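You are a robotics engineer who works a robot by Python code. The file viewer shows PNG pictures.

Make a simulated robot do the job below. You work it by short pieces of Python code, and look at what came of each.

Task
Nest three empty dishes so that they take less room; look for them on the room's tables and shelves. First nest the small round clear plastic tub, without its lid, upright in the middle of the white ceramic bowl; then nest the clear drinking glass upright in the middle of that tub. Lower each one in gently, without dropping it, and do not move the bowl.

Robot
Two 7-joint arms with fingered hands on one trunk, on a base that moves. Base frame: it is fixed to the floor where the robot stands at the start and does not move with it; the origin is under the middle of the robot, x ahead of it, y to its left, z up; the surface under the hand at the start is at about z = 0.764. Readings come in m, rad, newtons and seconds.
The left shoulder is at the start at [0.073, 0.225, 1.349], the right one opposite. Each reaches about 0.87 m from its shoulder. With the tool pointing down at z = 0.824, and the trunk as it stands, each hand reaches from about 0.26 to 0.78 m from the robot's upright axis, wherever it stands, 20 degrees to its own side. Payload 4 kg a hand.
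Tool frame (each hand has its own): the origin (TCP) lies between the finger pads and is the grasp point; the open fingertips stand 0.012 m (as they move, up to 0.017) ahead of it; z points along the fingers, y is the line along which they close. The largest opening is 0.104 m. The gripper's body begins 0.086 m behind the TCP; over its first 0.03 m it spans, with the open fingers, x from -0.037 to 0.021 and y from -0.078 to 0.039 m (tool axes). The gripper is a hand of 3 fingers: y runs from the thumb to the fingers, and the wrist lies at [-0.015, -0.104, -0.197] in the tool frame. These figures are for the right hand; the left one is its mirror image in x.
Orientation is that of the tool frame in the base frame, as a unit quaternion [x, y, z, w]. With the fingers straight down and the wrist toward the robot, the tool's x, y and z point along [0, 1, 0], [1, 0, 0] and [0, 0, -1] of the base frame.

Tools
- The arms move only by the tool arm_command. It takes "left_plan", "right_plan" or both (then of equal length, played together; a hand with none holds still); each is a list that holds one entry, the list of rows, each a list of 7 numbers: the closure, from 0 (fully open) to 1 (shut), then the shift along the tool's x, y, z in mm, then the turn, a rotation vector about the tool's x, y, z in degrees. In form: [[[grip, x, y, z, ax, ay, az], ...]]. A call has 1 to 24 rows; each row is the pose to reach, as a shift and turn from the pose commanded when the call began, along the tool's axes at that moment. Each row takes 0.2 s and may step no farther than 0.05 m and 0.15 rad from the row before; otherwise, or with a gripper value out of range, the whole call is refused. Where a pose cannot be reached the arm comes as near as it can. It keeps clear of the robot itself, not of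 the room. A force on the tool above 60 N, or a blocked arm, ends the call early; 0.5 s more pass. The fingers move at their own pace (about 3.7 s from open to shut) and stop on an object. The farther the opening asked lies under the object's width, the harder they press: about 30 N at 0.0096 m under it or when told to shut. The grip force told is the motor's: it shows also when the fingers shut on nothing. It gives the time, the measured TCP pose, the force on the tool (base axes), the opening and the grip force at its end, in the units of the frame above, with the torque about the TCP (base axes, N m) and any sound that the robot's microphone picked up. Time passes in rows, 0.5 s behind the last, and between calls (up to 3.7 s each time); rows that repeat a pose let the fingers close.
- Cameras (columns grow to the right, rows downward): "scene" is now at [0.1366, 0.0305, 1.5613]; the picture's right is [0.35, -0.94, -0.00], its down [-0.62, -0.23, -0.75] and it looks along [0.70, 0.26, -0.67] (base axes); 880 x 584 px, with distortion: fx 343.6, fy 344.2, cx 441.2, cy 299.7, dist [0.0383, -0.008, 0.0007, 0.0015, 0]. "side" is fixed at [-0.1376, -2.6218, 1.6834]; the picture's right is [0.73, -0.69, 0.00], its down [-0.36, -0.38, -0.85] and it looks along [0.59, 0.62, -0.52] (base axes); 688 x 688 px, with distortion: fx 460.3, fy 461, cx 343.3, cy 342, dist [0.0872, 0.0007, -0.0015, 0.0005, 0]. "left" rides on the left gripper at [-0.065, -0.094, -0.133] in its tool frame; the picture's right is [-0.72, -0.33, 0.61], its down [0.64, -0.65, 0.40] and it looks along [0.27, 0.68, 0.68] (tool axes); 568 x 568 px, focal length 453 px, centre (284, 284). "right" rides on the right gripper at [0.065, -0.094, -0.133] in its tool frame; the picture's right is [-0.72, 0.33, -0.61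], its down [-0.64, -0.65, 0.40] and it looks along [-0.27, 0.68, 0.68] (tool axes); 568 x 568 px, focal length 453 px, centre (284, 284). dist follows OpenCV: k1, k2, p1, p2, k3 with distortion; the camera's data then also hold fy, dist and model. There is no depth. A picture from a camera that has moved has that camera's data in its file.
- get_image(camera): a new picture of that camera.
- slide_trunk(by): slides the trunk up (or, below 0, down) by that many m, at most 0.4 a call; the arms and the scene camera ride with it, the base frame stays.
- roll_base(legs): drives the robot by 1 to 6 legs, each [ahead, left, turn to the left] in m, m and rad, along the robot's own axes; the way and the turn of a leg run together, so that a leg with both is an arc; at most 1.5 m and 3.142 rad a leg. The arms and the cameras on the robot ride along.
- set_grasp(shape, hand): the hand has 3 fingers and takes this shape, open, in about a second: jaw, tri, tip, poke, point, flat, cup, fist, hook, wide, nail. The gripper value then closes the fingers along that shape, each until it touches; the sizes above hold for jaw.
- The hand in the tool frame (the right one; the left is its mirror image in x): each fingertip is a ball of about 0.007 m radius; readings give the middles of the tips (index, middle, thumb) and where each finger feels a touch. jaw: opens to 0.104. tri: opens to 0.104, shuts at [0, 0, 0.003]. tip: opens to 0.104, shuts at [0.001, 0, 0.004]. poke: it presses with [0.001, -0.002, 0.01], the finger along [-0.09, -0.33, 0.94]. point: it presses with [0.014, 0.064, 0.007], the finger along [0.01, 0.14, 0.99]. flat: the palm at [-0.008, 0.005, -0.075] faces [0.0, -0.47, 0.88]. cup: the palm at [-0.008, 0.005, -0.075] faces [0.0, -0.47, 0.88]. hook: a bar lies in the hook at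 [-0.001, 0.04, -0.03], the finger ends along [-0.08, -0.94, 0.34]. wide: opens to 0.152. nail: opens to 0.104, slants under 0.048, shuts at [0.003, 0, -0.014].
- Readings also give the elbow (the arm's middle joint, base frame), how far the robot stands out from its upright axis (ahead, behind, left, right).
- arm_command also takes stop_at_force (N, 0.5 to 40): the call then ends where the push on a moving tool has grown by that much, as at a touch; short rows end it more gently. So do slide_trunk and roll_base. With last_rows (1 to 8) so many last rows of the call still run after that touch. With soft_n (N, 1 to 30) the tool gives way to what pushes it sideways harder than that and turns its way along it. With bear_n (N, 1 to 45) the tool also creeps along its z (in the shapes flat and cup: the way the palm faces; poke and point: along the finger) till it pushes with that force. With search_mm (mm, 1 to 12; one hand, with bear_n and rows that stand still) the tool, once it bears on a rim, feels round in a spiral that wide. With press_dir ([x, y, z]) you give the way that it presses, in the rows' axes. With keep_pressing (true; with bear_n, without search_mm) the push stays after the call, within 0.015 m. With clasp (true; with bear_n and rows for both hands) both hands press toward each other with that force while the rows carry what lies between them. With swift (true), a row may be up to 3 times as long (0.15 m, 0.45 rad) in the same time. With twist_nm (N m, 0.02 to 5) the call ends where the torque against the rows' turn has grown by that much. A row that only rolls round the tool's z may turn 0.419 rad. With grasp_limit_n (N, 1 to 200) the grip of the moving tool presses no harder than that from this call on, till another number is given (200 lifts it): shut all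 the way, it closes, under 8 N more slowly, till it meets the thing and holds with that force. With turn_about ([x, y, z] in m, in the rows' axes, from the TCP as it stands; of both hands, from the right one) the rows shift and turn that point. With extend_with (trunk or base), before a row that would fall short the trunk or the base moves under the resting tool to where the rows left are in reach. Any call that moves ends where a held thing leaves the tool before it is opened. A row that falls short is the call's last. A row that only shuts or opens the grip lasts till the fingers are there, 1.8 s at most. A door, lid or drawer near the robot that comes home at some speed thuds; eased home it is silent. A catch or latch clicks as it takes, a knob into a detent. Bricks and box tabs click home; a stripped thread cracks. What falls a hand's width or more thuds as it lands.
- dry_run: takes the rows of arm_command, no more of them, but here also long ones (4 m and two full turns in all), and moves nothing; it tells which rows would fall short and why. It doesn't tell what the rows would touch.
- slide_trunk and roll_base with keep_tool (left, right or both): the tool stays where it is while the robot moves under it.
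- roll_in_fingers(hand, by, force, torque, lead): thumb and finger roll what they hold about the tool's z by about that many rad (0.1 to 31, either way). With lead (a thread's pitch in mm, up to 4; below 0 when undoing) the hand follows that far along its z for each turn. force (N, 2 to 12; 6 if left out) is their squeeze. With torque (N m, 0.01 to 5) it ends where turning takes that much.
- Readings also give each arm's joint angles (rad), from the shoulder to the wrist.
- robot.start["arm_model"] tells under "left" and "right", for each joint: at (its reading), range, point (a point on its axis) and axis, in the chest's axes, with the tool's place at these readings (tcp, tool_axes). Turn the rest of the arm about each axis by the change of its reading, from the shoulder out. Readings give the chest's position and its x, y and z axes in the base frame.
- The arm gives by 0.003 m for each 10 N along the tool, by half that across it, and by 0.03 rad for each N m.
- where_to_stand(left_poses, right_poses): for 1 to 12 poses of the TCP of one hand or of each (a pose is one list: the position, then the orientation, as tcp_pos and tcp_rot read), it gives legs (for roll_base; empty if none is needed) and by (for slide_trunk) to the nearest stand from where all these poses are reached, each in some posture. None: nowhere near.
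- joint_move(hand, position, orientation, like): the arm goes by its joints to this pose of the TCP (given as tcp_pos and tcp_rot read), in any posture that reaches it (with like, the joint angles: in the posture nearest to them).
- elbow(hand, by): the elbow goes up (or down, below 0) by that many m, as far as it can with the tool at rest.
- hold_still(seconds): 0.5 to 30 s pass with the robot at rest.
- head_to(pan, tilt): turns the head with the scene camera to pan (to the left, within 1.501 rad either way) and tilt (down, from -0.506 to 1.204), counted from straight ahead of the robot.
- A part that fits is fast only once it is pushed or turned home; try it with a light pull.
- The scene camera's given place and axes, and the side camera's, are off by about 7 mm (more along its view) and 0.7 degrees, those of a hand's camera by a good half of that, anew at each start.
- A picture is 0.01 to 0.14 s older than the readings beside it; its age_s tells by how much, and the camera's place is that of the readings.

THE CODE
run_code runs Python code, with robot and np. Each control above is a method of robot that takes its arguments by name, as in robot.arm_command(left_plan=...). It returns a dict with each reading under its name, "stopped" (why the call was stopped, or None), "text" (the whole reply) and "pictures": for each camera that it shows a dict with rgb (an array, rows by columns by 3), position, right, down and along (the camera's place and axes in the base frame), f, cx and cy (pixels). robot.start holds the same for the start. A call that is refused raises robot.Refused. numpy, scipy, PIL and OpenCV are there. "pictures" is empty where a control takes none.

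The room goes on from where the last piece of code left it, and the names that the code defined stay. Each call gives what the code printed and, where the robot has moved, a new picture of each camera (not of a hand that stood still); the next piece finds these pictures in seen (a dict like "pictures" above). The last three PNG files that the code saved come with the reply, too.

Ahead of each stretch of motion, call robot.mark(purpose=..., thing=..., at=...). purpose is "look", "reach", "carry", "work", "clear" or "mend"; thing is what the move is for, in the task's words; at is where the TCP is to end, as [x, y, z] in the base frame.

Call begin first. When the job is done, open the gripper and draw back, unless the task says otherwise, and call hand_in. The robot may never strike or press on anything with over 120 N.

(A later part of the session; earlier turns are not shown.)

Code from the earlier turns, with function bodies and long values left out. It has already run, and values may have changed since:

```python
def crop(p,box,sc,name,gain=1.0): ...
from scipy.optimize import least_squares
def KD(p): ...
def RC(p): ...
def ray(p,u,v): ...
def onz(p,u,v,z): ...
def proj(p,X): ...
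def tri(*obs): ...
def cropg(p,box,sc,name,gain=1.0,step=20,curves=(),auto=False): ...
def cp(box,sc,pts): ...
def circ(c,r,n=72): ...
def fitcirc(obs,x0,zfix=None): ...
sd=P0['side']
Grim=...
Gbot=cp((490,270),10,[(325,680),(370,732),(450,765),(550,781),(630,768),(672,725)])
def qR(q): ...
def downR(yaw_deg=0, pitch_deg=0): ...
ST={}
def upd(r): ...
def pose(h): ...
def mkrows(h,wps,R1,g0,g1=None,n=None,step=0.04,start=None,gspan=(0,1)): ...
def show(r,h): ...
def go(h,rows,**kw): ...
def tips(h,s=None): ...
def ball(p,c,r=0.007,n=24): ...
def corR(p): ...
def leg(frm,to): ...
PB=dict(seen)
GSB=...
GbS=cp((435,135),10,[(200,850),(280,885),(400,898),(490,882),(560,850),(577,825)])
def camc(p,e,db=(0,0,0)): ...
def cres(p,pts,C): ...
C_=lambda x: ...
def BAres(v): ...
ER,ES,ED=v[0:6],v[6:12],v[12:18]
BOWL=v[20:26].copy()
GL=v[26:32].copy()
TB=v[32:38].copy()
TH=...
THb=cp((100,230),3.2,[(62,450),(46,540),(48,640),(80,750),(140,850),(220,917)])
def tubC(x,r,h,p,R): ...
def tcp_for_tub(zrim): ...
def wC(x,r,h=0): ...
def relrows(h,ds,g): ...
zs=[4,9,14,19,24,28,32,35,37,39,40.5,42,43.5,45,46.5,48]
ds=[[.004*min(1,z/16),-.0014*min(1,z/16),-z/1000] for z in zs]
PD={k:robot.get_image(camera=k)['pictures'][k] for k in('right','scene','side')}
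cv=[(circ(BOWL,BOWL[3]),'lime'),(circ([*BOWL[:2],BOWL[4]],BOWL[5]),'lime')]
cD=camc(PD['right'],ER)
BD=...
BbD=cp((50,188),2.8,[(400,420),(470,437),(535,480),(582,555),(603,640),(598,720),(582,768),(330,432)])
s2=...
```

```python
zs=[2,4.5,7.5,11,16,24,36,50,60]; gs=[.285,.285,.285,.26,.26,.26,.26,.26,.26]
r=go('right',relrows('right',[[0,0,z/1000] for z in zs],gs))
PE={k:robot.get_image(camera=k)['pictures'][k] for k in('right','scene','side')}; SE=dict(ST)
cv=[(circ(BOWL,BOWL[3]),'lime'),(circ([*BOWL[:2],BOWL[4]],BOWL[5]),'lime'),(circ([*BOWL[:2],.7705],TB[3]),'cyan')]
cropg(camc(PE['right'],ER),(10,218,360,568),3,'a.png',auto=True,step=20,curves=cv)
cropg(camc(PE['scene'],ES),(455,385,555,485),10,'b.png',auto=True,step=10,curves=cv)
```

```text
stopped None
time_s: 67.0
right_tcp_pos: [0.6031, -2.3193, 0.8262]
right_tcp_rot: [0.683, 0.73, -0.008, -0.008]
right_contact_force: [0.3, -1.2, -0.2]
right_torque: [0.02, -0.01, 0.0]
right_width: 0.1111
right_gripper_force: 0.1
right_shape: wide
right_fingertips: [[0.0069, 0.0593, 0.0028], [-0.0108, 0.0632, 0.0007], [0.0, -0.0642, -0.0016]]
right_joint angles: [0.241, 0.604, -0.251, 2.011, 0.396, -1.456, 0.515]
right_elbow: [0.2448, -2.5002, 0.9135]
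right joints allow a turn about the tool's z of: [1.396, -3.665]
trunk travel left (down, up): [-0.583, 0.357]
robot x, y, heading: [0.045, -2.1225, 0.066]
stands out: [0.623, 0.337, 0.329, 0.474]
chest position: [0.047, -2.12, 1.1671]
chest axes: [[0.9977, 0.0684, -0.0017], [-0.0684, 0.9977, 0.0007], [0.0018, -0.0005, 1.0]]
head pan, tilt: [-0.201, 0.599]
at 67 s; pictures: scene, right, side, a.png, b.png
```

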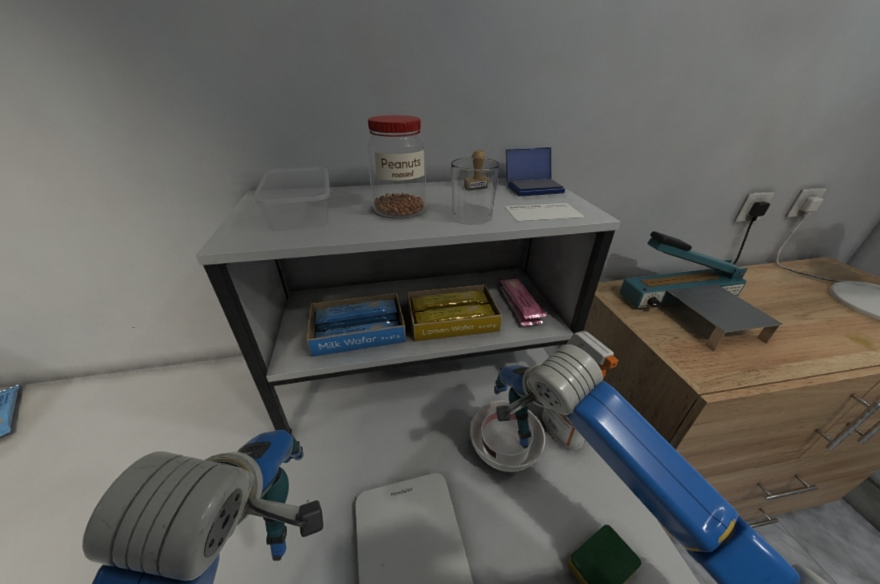

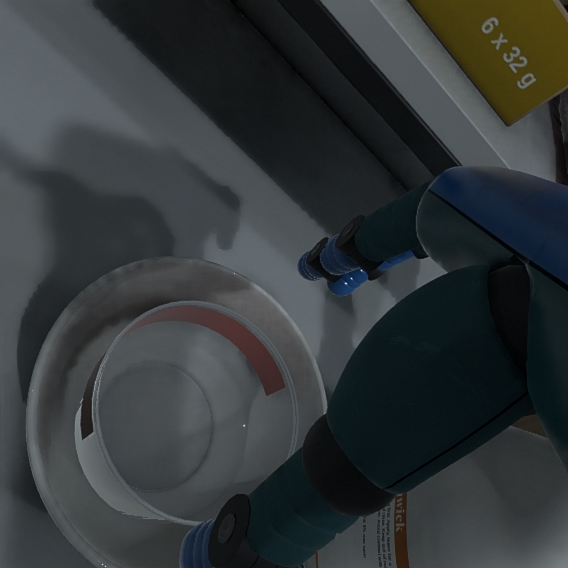

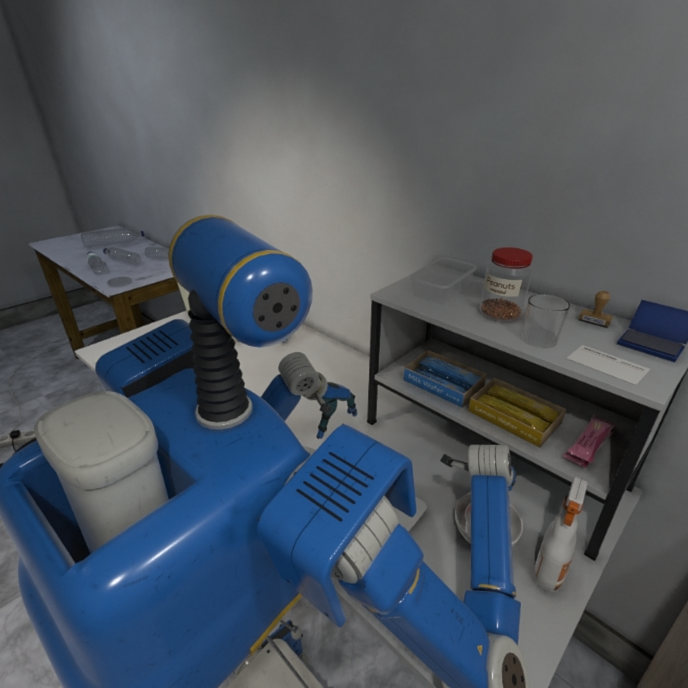

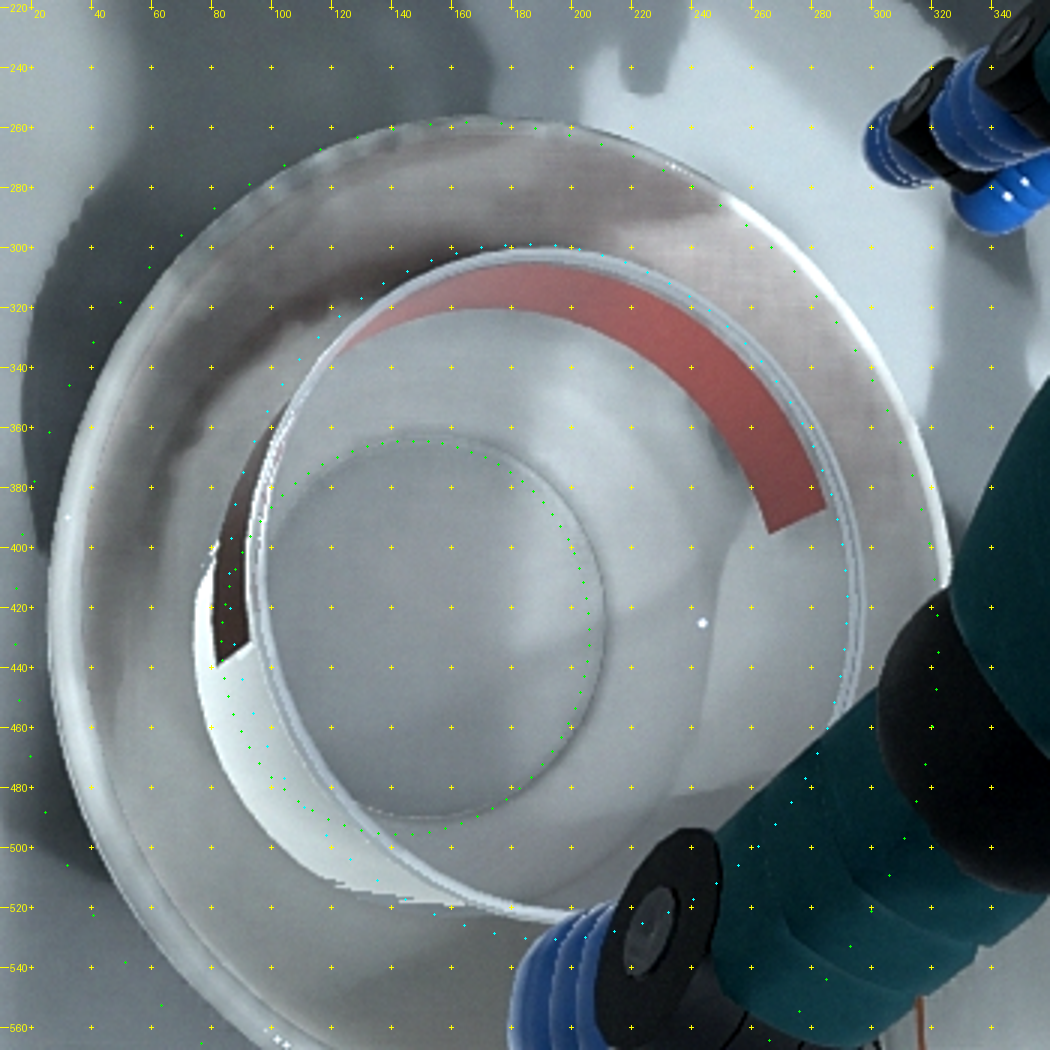

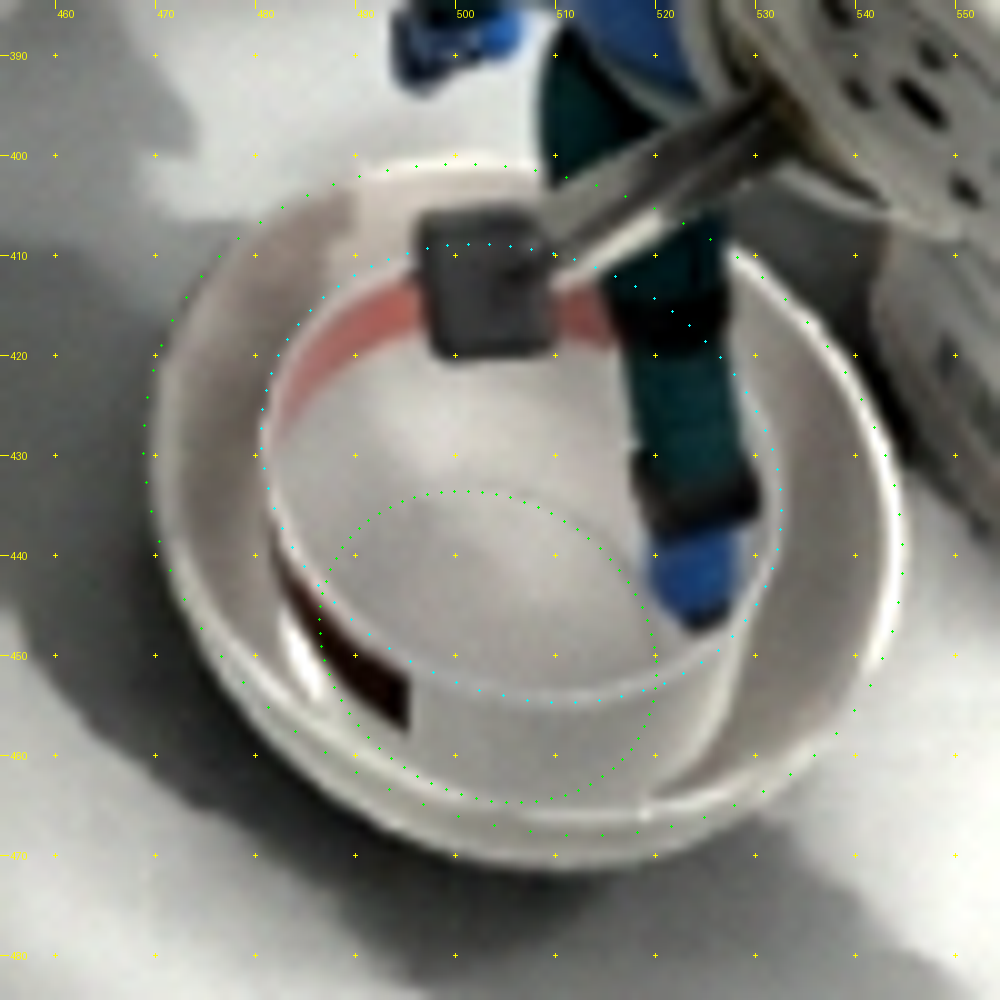

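```python
cE=camc(PE['right'],ER)
BE=cp((10,218),3,[(480,114),(580,124),(680,162),(780,235),(865,335),(925,460),(952,570),(380,128),(280,177),(190,255),(120,350),(72,470),(56,600),(66,730),(105,850),(180,965),(270,1042)])
TE=cp((10,218),3,[(540,247),(620,257),(700,293),(780,365),(835,460),(863,570),(860,680),(460,257),(380,296),(315,368),(268,460),(251,570),(265,680),(310,780),(380,855),(470,905),(560,922)])
TEb=cp((10,218),3,[(194,630),(205,725),(245,815),(310,873),(710,590),(705,690),(670,785)])
sb=least_squares(lambda x:cres(cE,BE,circ(x,BOWL[3],360)),[.6,-2.32,.767],x_scale=.01)
st=least_squares(lambda x:np.r_[cres(cE,TE,wC(x,TB[3])),cres(cE,TEb,wC(x,.0478,-.0462))],[.60,-2.319,.77,0,0],x_scale=.01)
print('bowl',sb.x,'tub',st.x,np.degrees(st.x[3:]))
if np.linalg.norm(st.x[3:])<0.06 and np.linalg.norm(st.x[:2]-sb.x[:2])<0.005:
    robot.mark(purpose="reach",thing="clear drinking glass",at=[float(GL[0]),float(GL[1]),1.225])
    r=upd(robot.slide_trunk(by=0.33)); show(r,'right')
    Rg=downR(4); p,_=pose('right')
    rows=mkrows('right',[[p[0]+.008,p[1]+.005,1.235],[.67,-2.297,1.288],[GL[0],GL[1],1.292]],Rg,0.26,step=0.035)
    d=robot.dry_run(right_plan=[rows])['text']; print(d)
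    PF={k:robot.get_image(camera=k)['pictures'][k] for k in('right','scene','side')}; SF=dict(ST)
    if not r['stopped'] and d.startswith('every row'): r=go('right',rows)
```

```text
bowl [ 0.6062 -2.3208  0.7681] tub [ 0.6051 -2.3205  0.7705 -0.0442  0.0106] [-2.5307  0.6046]
stopped None
time_s: 71.7
right_tcp_pos: [0.603, -2.3185, 1.1553]
right_tcp_rot: [0.683, 0.73, -0.008, -0.008]
right_contact_force: [-0.9, 0.4, 0.3]
right_torque: [0.0, 0.04, 0.05]
right_width: 0.1118
right_gripper_force: 0.1
right_shape: wide
right_fingertips: [[0.0053, 0.0589, 0.002], [-0.0108, 0.0632, 0.0007], [0.0, -0.0642, -0.0016]]
right_joint angles: [0.241, 0.607, -0.257, 2.011, 0.396, -1.454, 0.518]
right_elbow: [0.2477, -2.5039, 1.246]
trunk travel left (down, up): [-0.913, 0.027]
robot x, y, heading: [0.045, -2.1225, 0.066]
stands out: [0.624, 0.337, 0.329, 0.475]
chest position: [0.0476, -2.1213, 1.4984]
chest axes: [[0.9977, 0.0684, -0.0021], [-0.0684, 0.9977, 0.0007], [0.0022, -0.0005, 1.0]]
head pan, tilt: [-0.201, 0.599]
every row is in reach
right fingertips at the last pose, as now bent (base frame): [[0.844, -2.256, 1.29], [0.849, -2.272, 1.291], [0.721, -2.271, 1.293]]
stopped None
time_s: 74.4
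right_tcp_pos: [0.7854, -2.2642, 1.2903]
right_tcp_rot: [0.68, 0.733, -0.005, 0.0]
right_contact_force: [0.3, 0.3, -0.8]
right_torque: [-0.03, 0.01, 0.03]
right_width: 0.1119
right_gripper_force: 0.0
right_shape: wide
right_fingertips: [[0.0065, 0.0599, 0.0023], [-0.0108, 0.0632, 0.0007], [0.0, -0.0642, -0.0016]]
right_joint angles: [0.906, 0.485, -0.29, 1.356, 0.475, -1.487, 0.4]
right_elbow: [0.4199, -2.4137, 1.355]
right joints allow a turn about the tool's z of: [1.571, -1.396]
trunk travel left (down, up): [-0.913, 0.027]
robot x, y, heading: [0.045, -2.1225, 0.066]
stands out: [0.808, 0.337, 0.329, 0.399]
chest position: [0.0486, -2.1191, 1.4969]
chest axes: [[0.9977, 0.0684, -0.0025], [-0.0684, 0.9977, 0.0002], [0.0025, -0.0001, 1.0]]
head pan, tilt: [-0.201, 0.599]
at 74 s; pictures: scene, right, left, side
```

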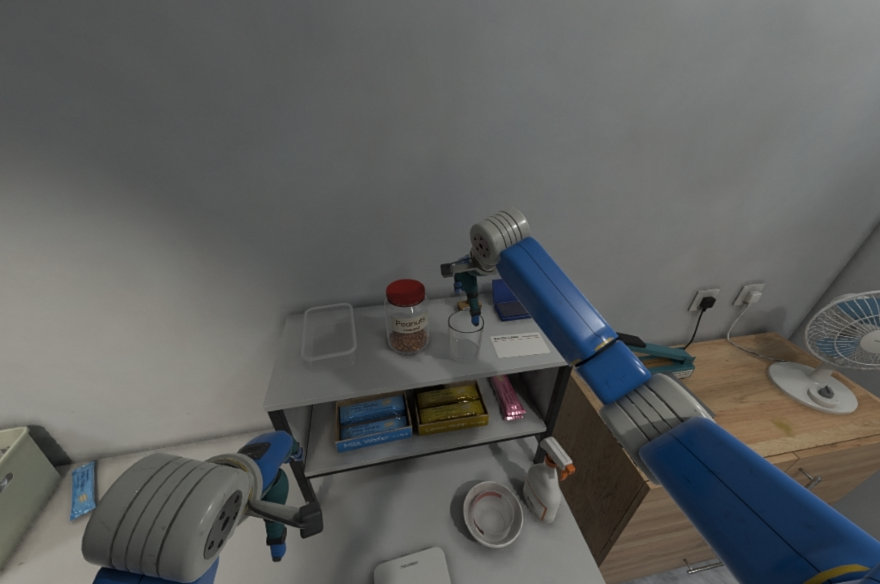

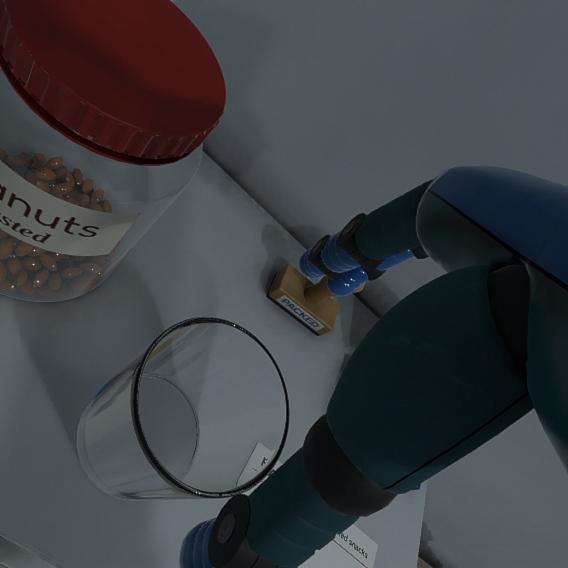

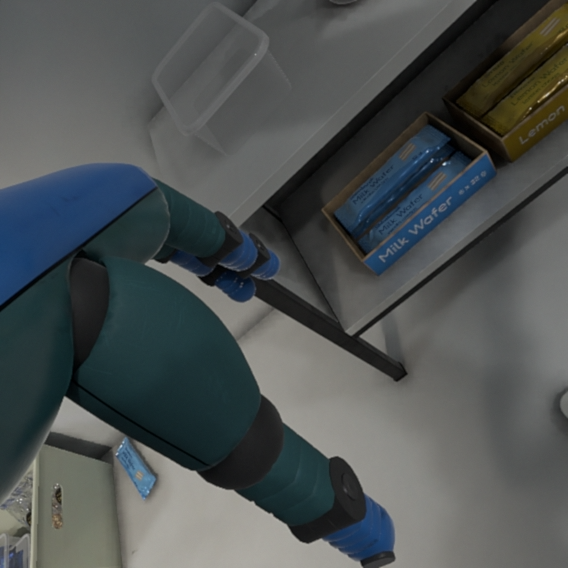

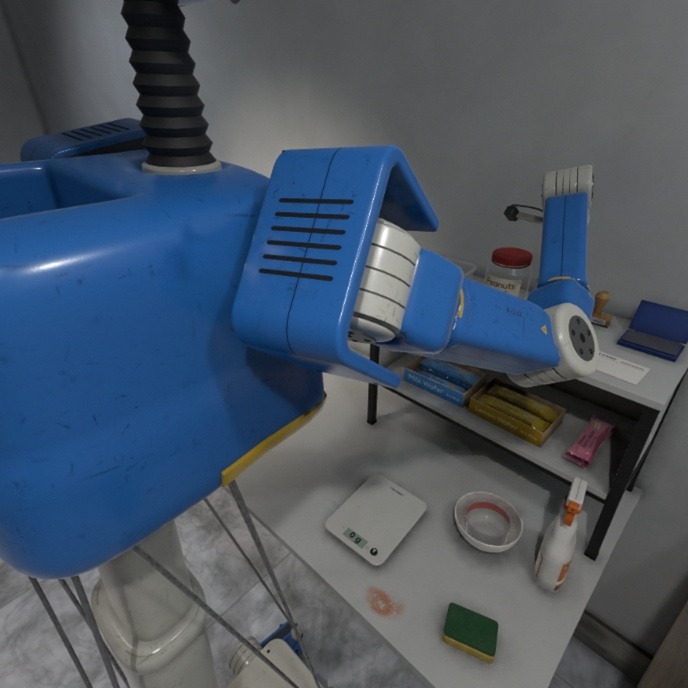

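```python
PG=dict(seen); SG=dict(ST)
cv=[(circ(GL,GL[3]),'lime'),(circ([*GL[:2],GL[4]],GL[5]),'lime')]
cropg(camc(PG['right'],ER),(65,295,305,515),4.5,'a.png',auto=True,step=20,curves=cv)
cropg(camc(PG['scene'],ES),(425,285,505,375),10,'b.png',auto=True,step=10,curves=cv+[(ball(PG['scene'],t),'cyan') for t in tips('right')])
cropg(camc(PG['side'],ED),(440,470,540,570),10,'c.png',auto=True,step=10,curves=[(circ(BOWL,BOWL[3]),'lime'),(circ([.6035,-2.320,.7705],TB[3]),'cyan')])
```

```text
at 74 s; pictures: a.png, b.png, c.png
```

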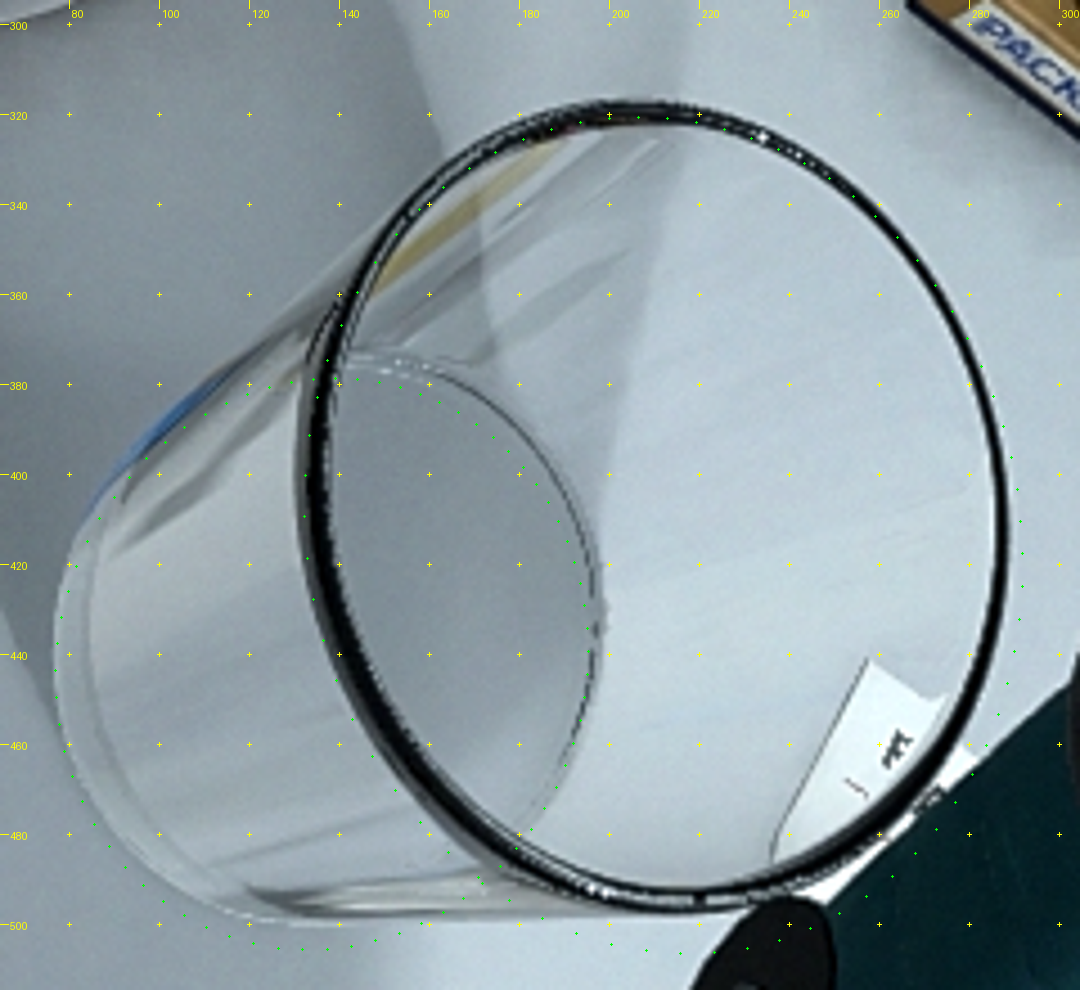

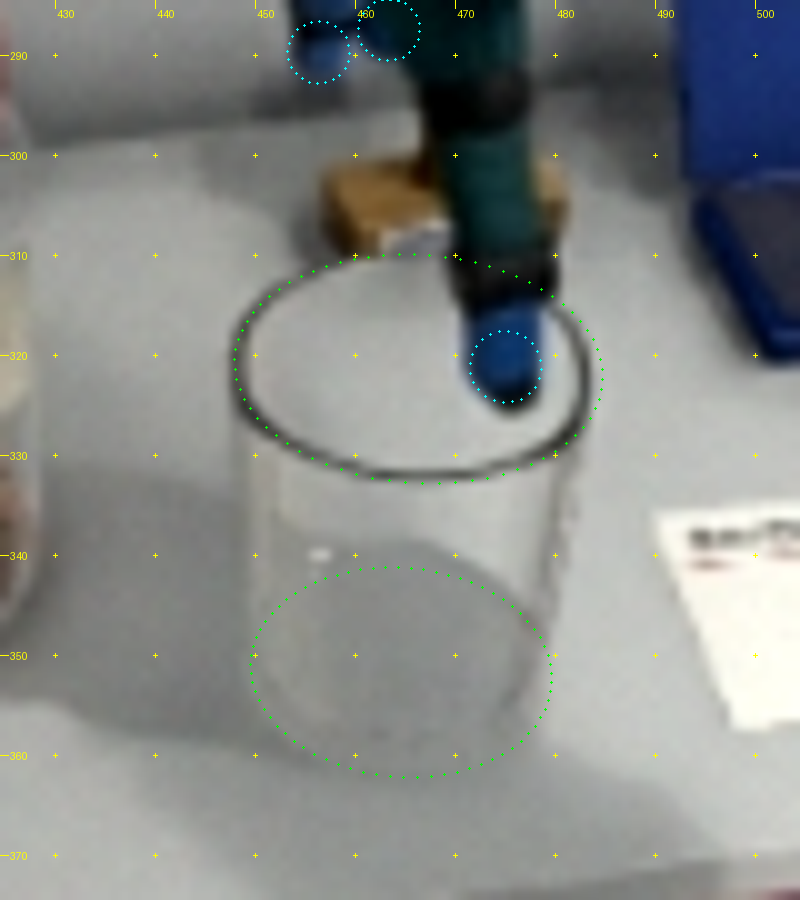

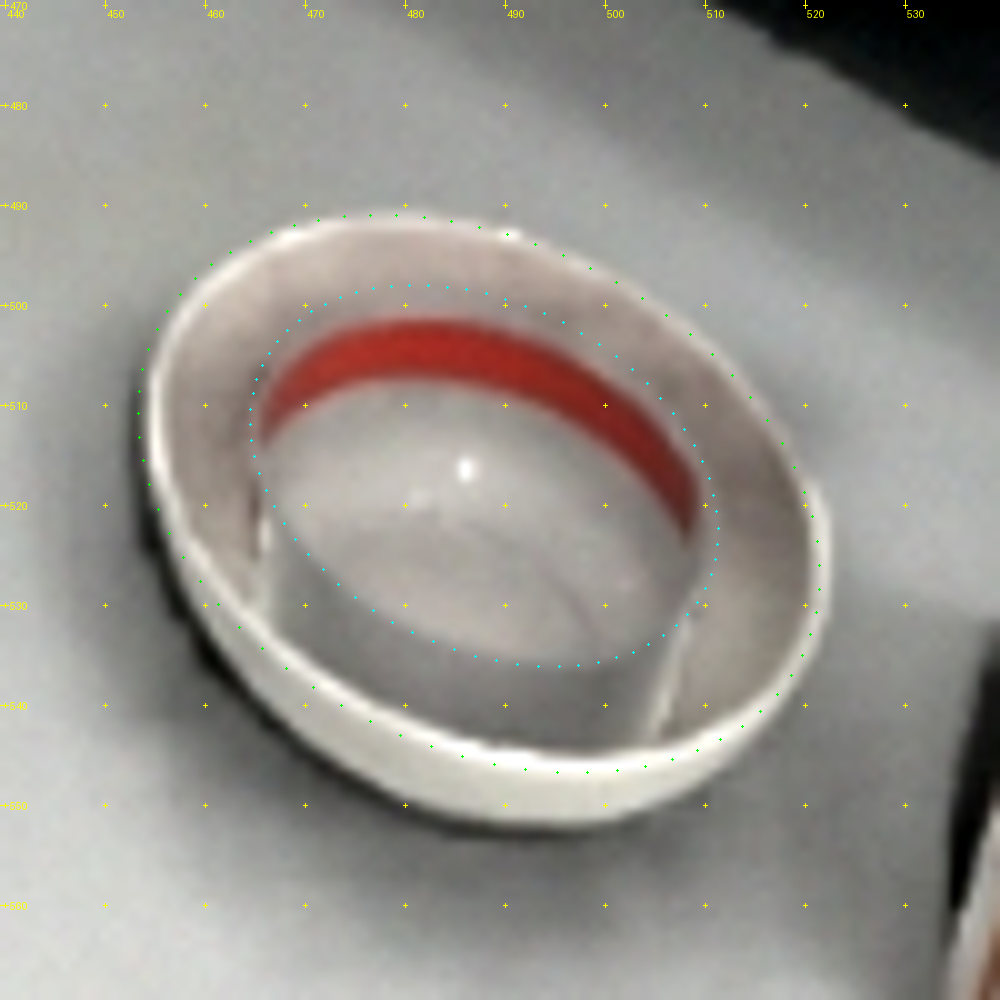

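```python
cG=camc(PG['right'],ER)
GR=cp((65,295),4.5,[(640,99),(730,112),(820,156),(900,228),(965,335),(1002,450),(1008,560),(985,685),(930,795),(850,872),(740,908),(660,914),(560,892),(460,830),(375,730),(322,610),(300,490),(312,370),(360,258),(440,165),(540,114)])
GRb=cp((65,295),4.5,[(75,535),(55,620),(58,720),(95,815),(160,882),(230,915)])
GS=cp((425,285),10,[(228,365),(250,305),(320,266),(560,298),(592,370),(575,440),(510,472),(420,483),(320,467),(255,425)])
def f(x): return np.r_[cres(cG,GR,circ(x,x[3],360))/2,cres(cG,GRb,circ([x[0],x[1],x[4]],x[5],360))/2,cres(camc(PG['scene'],ES),GS,circ(x,x[3],360)),cres(camc(PB['scene'],ES),GSB,circ(x,x[3],360))/1.5,cres(camc(PB['scene'],ES),GbS,circ([x[0],x[1],x[4]],x[5],360))/1.5,cres(camc(sd,ED),Grim,circ(x,x[3],360)),cres(camc(sd,ED),Gbot,circ([x[0],x[1],x[4]],x[5],360))]
s=least_squares(f,GL,x_scale=.01); GL2=s.x; print(GL2,np.sqrt(np.mean(s.fun**2)))
p,R=pose('right'); print('cam in tool',R.inv().apply(PG['right']['position']-p))
tgt=np.array([GL2[0],GL2[1],GL2[2]-.019])+Rg.apply([0.001,0,0])
robot.mark(purpose="reach",thing="clear drinking glass",at=list(map(float,tgt)))
r=go('right',mkrows('right',[tgt+[0,0,.035],tgt],Rg,0.26,n=8),stop_at_force=4)
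PH={k:robot.get_image(camera=k)['pictures'][k] for k in('right','scene')}; SH=dict(ST)
cv=[(circ(GL2,GL2[3]),'lime'),(circ([*GL2[:2],GL2[4]],GL2[5]),'lime')]
cropg(camc(PH['right'],ER),(100,188,480,568),2.8,'a.png',auto=True,step=20,curves=cv)
```

```text
[ 0.7876 -2.2648  1.2419  0.0403  1.1514  0.036 ] 0.39388929707086057
cam in tool [ 0.0661 -0.094  -0.1324]
stopped None
time_s: 77.5
right_tcp_pos: [0.789, -2.2649, 1.2241]
right_tcp_rot: [0.683, 0.73, 0.001, -0.001]
right_contact_force: [-0.2, -1.0, -0.3]
right_torque: [0.0, -0.02, 0.0]
right_width: 0.1119
right_gripper_force: 0.0
right_shape: wide
right_fingertips: [[0.0064, 0.0607, 0.0019], [-0.0108, 0.0632, 0.0007], [0.0, -0.0642, -0.0016]]
right_joint angles: [0.817, 0.452, -0.316, 1.307, 0.426, -1.346, 0.407]
right_elbow: [0.4074, -2.4162, 1.3281]
right joints allow a turn about the tool's z of: [1.571, -1.222]
trunk travel left (down, up): [-0.913, 0.027]
robot x, y, heading: [0.045, -2.1225, 0.066]
stands out: [0.811, 0.337, 0.329, 0.395]
chest position: [0.0486, -2.1193, 1.4969]
chest axes: [[0.9977, 0.0684, -0.0025], [-0.0684, 0.9977, 0.0004], [0.0025, -0.0002, 1.0]]
head pan, tilt: [-0.201, 0.599]
at 77 s; pictures: scene, right, side, a.png
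```

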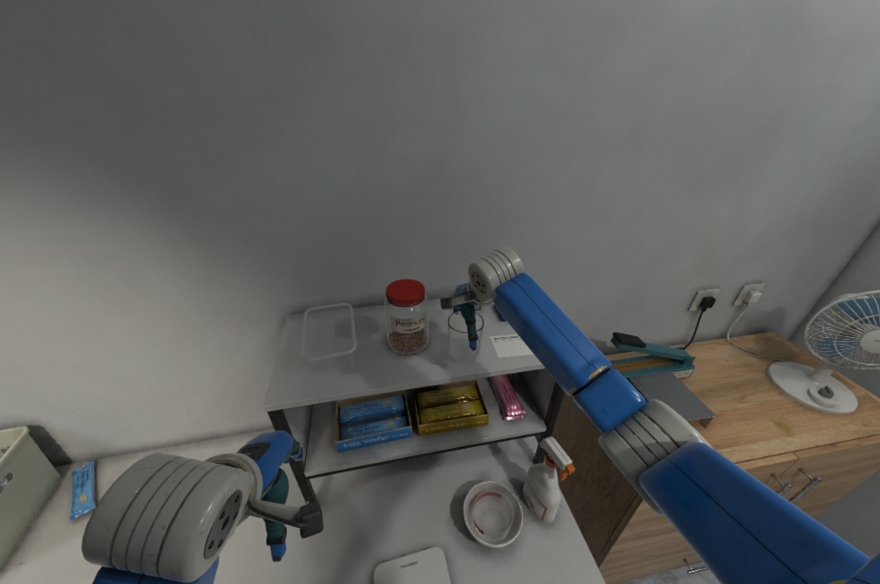

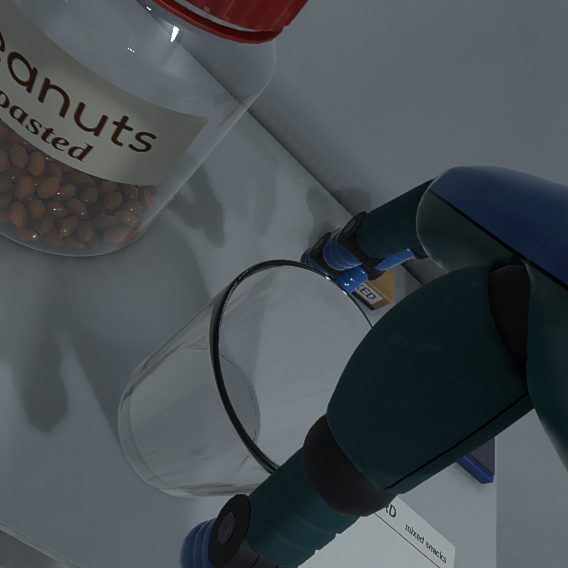

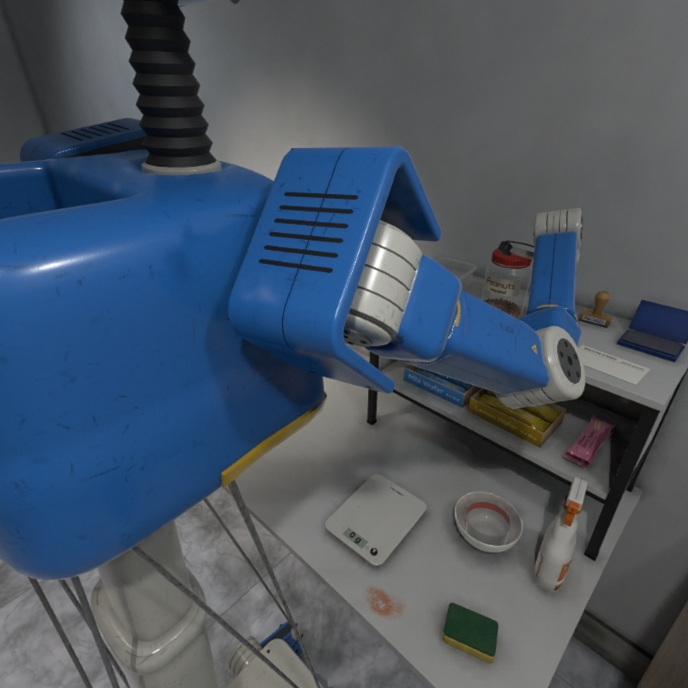

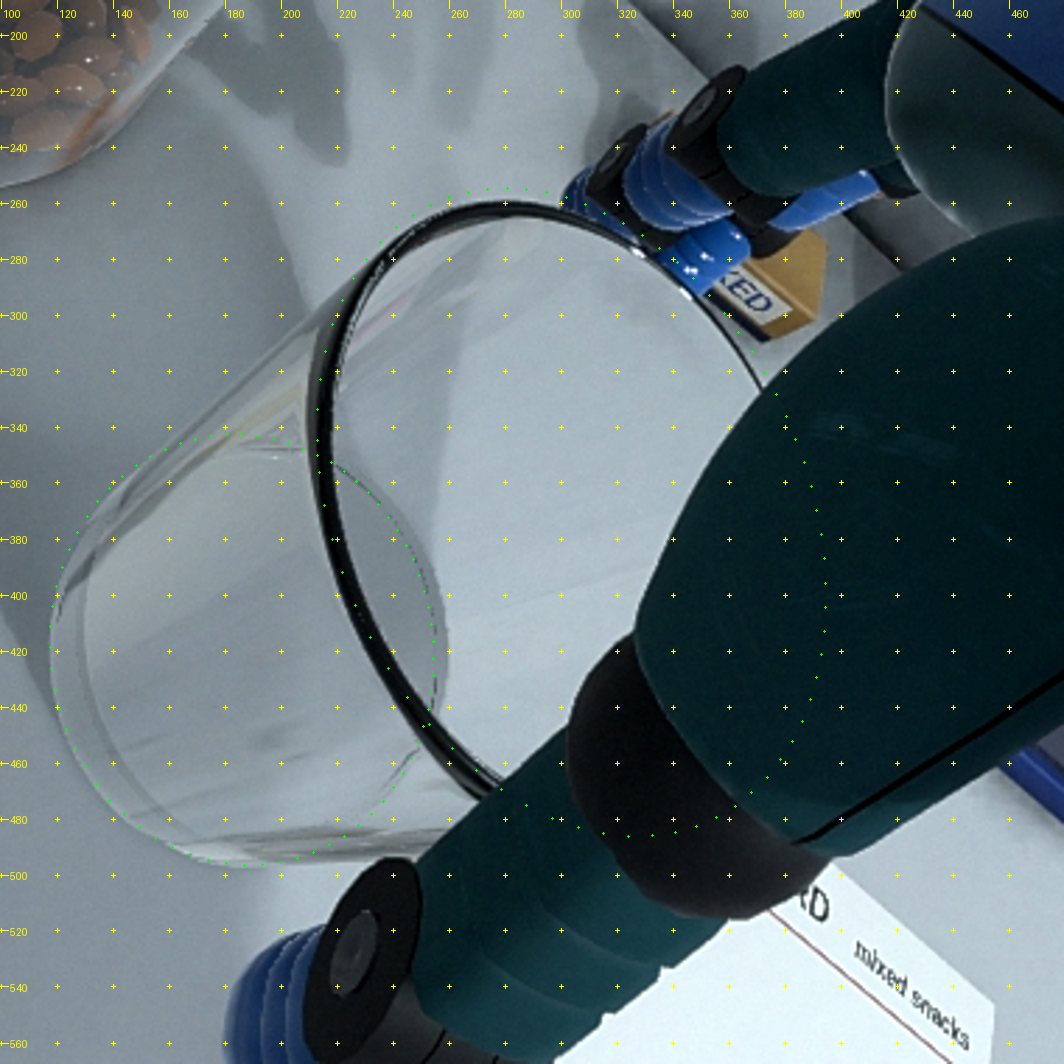

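```python
r=go('right',[[g,0,0,0,0,0,0] for g in (.32,.38,.43,.47,.51,.55,.60,.60,.60)],grasp_limit_n=12)
PI={k:robot.get_image(camera=k)['pictures'][k] for k in('right','scene')}; SI=dict(ST)
cropg(camc(PI['right'],ER),(100,188,480,568),2.8,'a.png',auto=True,step=20,curves=cv)
```

```text
stopped None
time_s: 81.0
right_tcp_pos: [0.7888, -2.2652, 1.2239]
right_tcp_rot: [0.683, 0.73, 0.001, 0.0]
right_contact_force: [1.0, -0.8, 0.5]
right_mean force: [-0.19, 0.0, -0.15]
right_torque: [-0.01, 0.01, -0.02]
right_width: 0.0718
right_gripper_force: 12.1
right_shape: wide
right_fingertips: [[0.0059, 0.0442, 0.004], [-0.0112, 0.0447, 0.0043], [-0.0003, -0.0417, 0.003]]
right_touch: [[0.004, 0.0403, 0.0045], [-0.0089, 0.039, 0.0044], [-0.0003, -0.0361, 0.0029]]
right_joint angles: [0.817, 0.452, -0.316, 1.311, 0.426, -1.349, 0.407]
right_elbow: [0.405, -2.4169, 1.3279]
right joints allow a turn about the tool's z of: [1.396, -1.222]
trunk travel left (down, up): [-0.913, 0.027]
robot x, y, heading: [0.045, -2.1225, 0.066]
stands out: [0.803, 0.337, 0.329, 0.396]
chest position: [0.0491, -2.1193, 1.4968]
chest axes: [[0.9977, 0.0684, -0.0028], [-0.0684, 0.9977, 0.0004], [0.0028, -0.0002, 1.0]]
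head pan, tilt: [-0.201, 0.599]
at 81 s; pictures: scene, right, side, a.png
```

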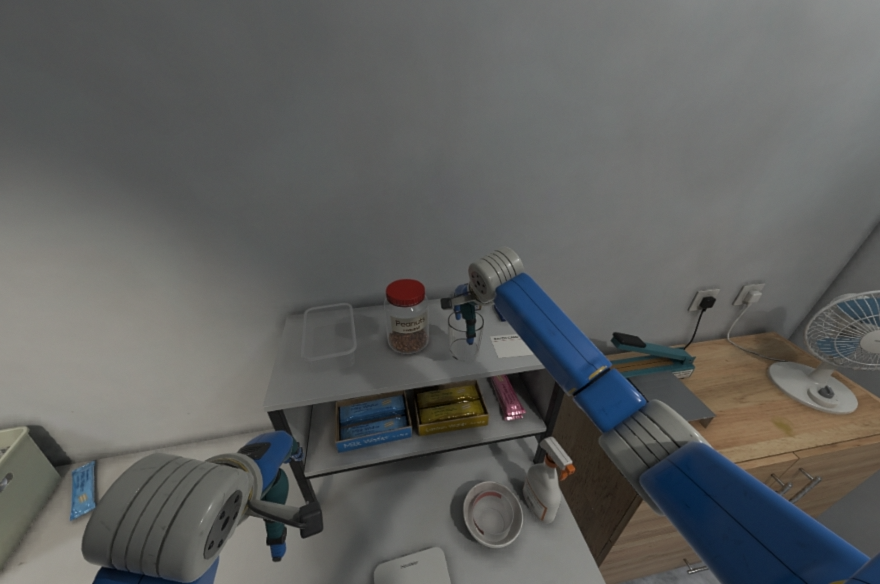

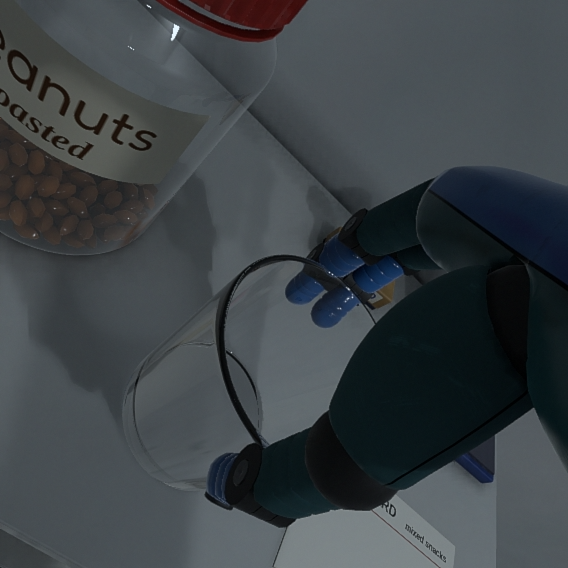

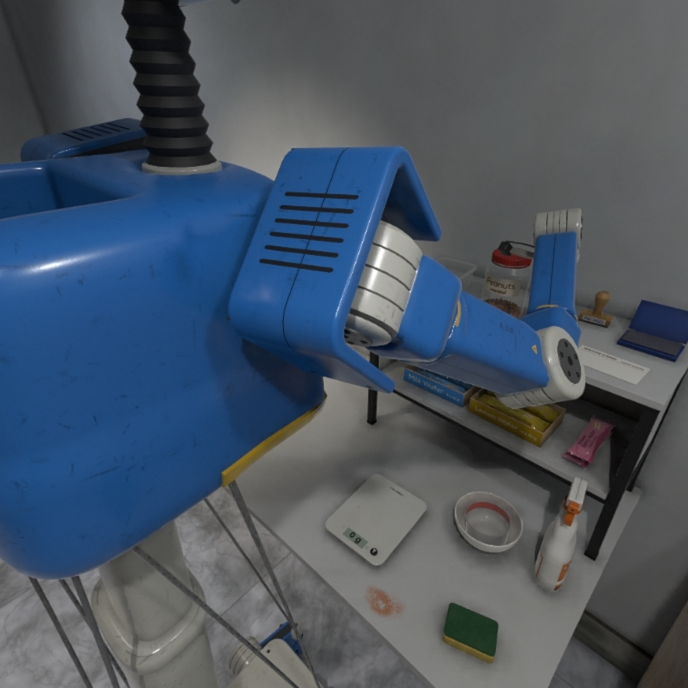

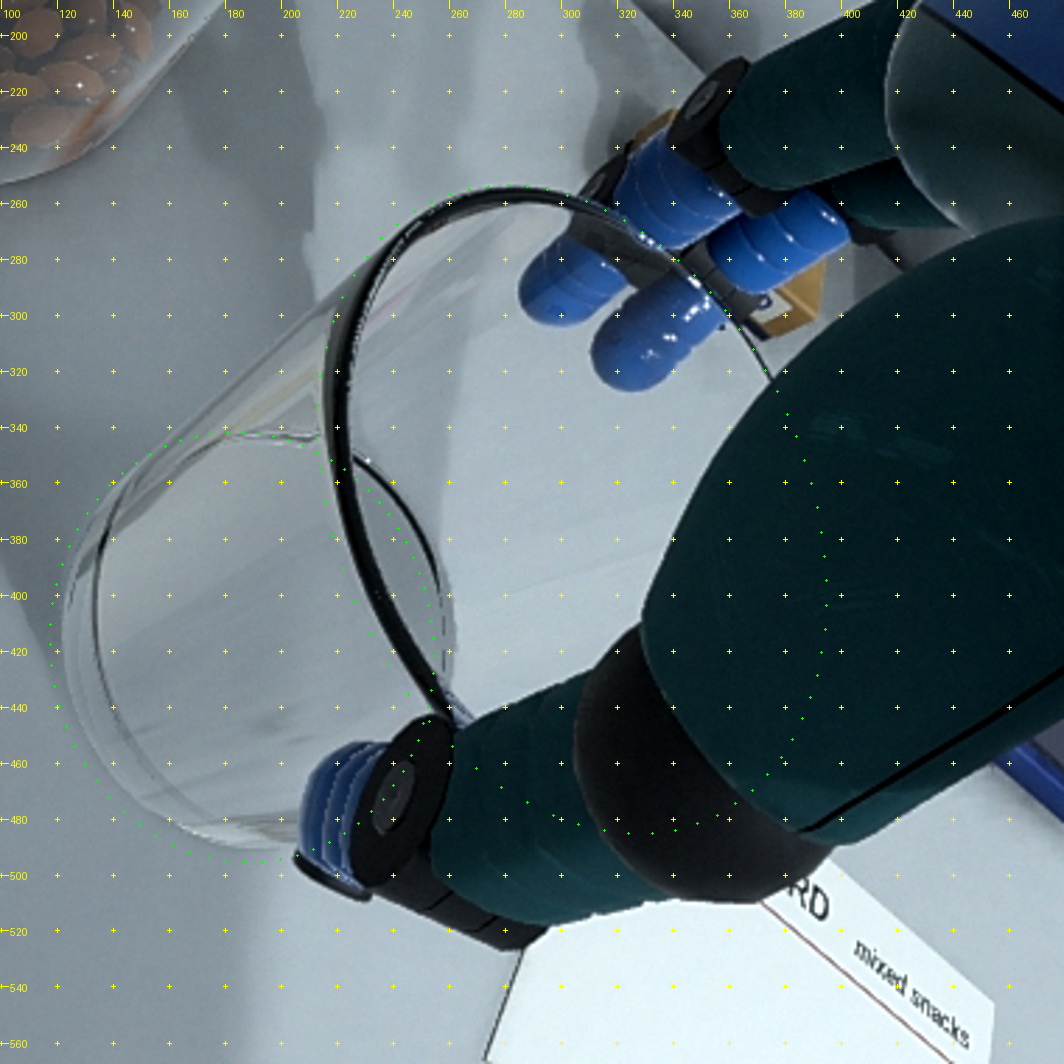

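```python
robot.mark(purpose="carry",thing="clear drinking glass",at=[.604,-2.32,.796])
p,_=pose('right')
r=go('right',mkrows('right',[p+[0,0,.014],p+[-.006,-.001,.028]],None,0.60,n=6))
PJ={k:robot.get_image(camera=k)['pictures'][k] for k in('right','scene')}; SJ=dict(ST)
cropg(camc(PJ['right'],ER),(100,188,480,568),2.8,'a.png',auto=True,step=20)
```

```text
stopped None
time_s: 82.6
right_tcp_pos: [0.7819, -2.2663, 1.2539]
right_tcp_rot: [0.683, 0.73, 0.001, -0.001]
right_contact_force: [-0.1, 0.9, -2.4]
right_torque: [-0.02, 0.0, 0.01]
right_width: 0.0718
right_gripper_force: 12.4
right_shape: wide
right_fingertips: [[0.0059, 0.0442, 0.004], [-0.0112, 0.0447, 0.0043], [0.0011, -0.0419, 0.0026]]
right_touch: [[0.0038, 0.0401, 0.0031], [-0.0101, 0.0392, 0.004], [-0.0005, -0.0356, 0.0035]]
right_joint angles: [0.834, 0.473, -0.297, 1.37, 0.445, -1.422, 0.412]
right_elbow: [0.4038, -2.4219, 1.3357]
right joints allow a turn about the tool's z of: [1.571, -1.396]
trunk travel left (down, up): [-0.913, 0.027]
robot x, y, heading: [0.045, -2.1225, 0.066]
stands out: [0.797, 0.337, 0.329, 0.401]
chest position: [0.0496, -2.1196, 1.4974]
chest axes: [[0.9977, 0.0684, -0.0029], [-0.0684, 0.9977, 0.0005], [0.0029, -0.0003, 1.0]]
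head pan, tilt: [-0.201, 0.599]
at 83 s; pictures: scene, right, side, a.png
```

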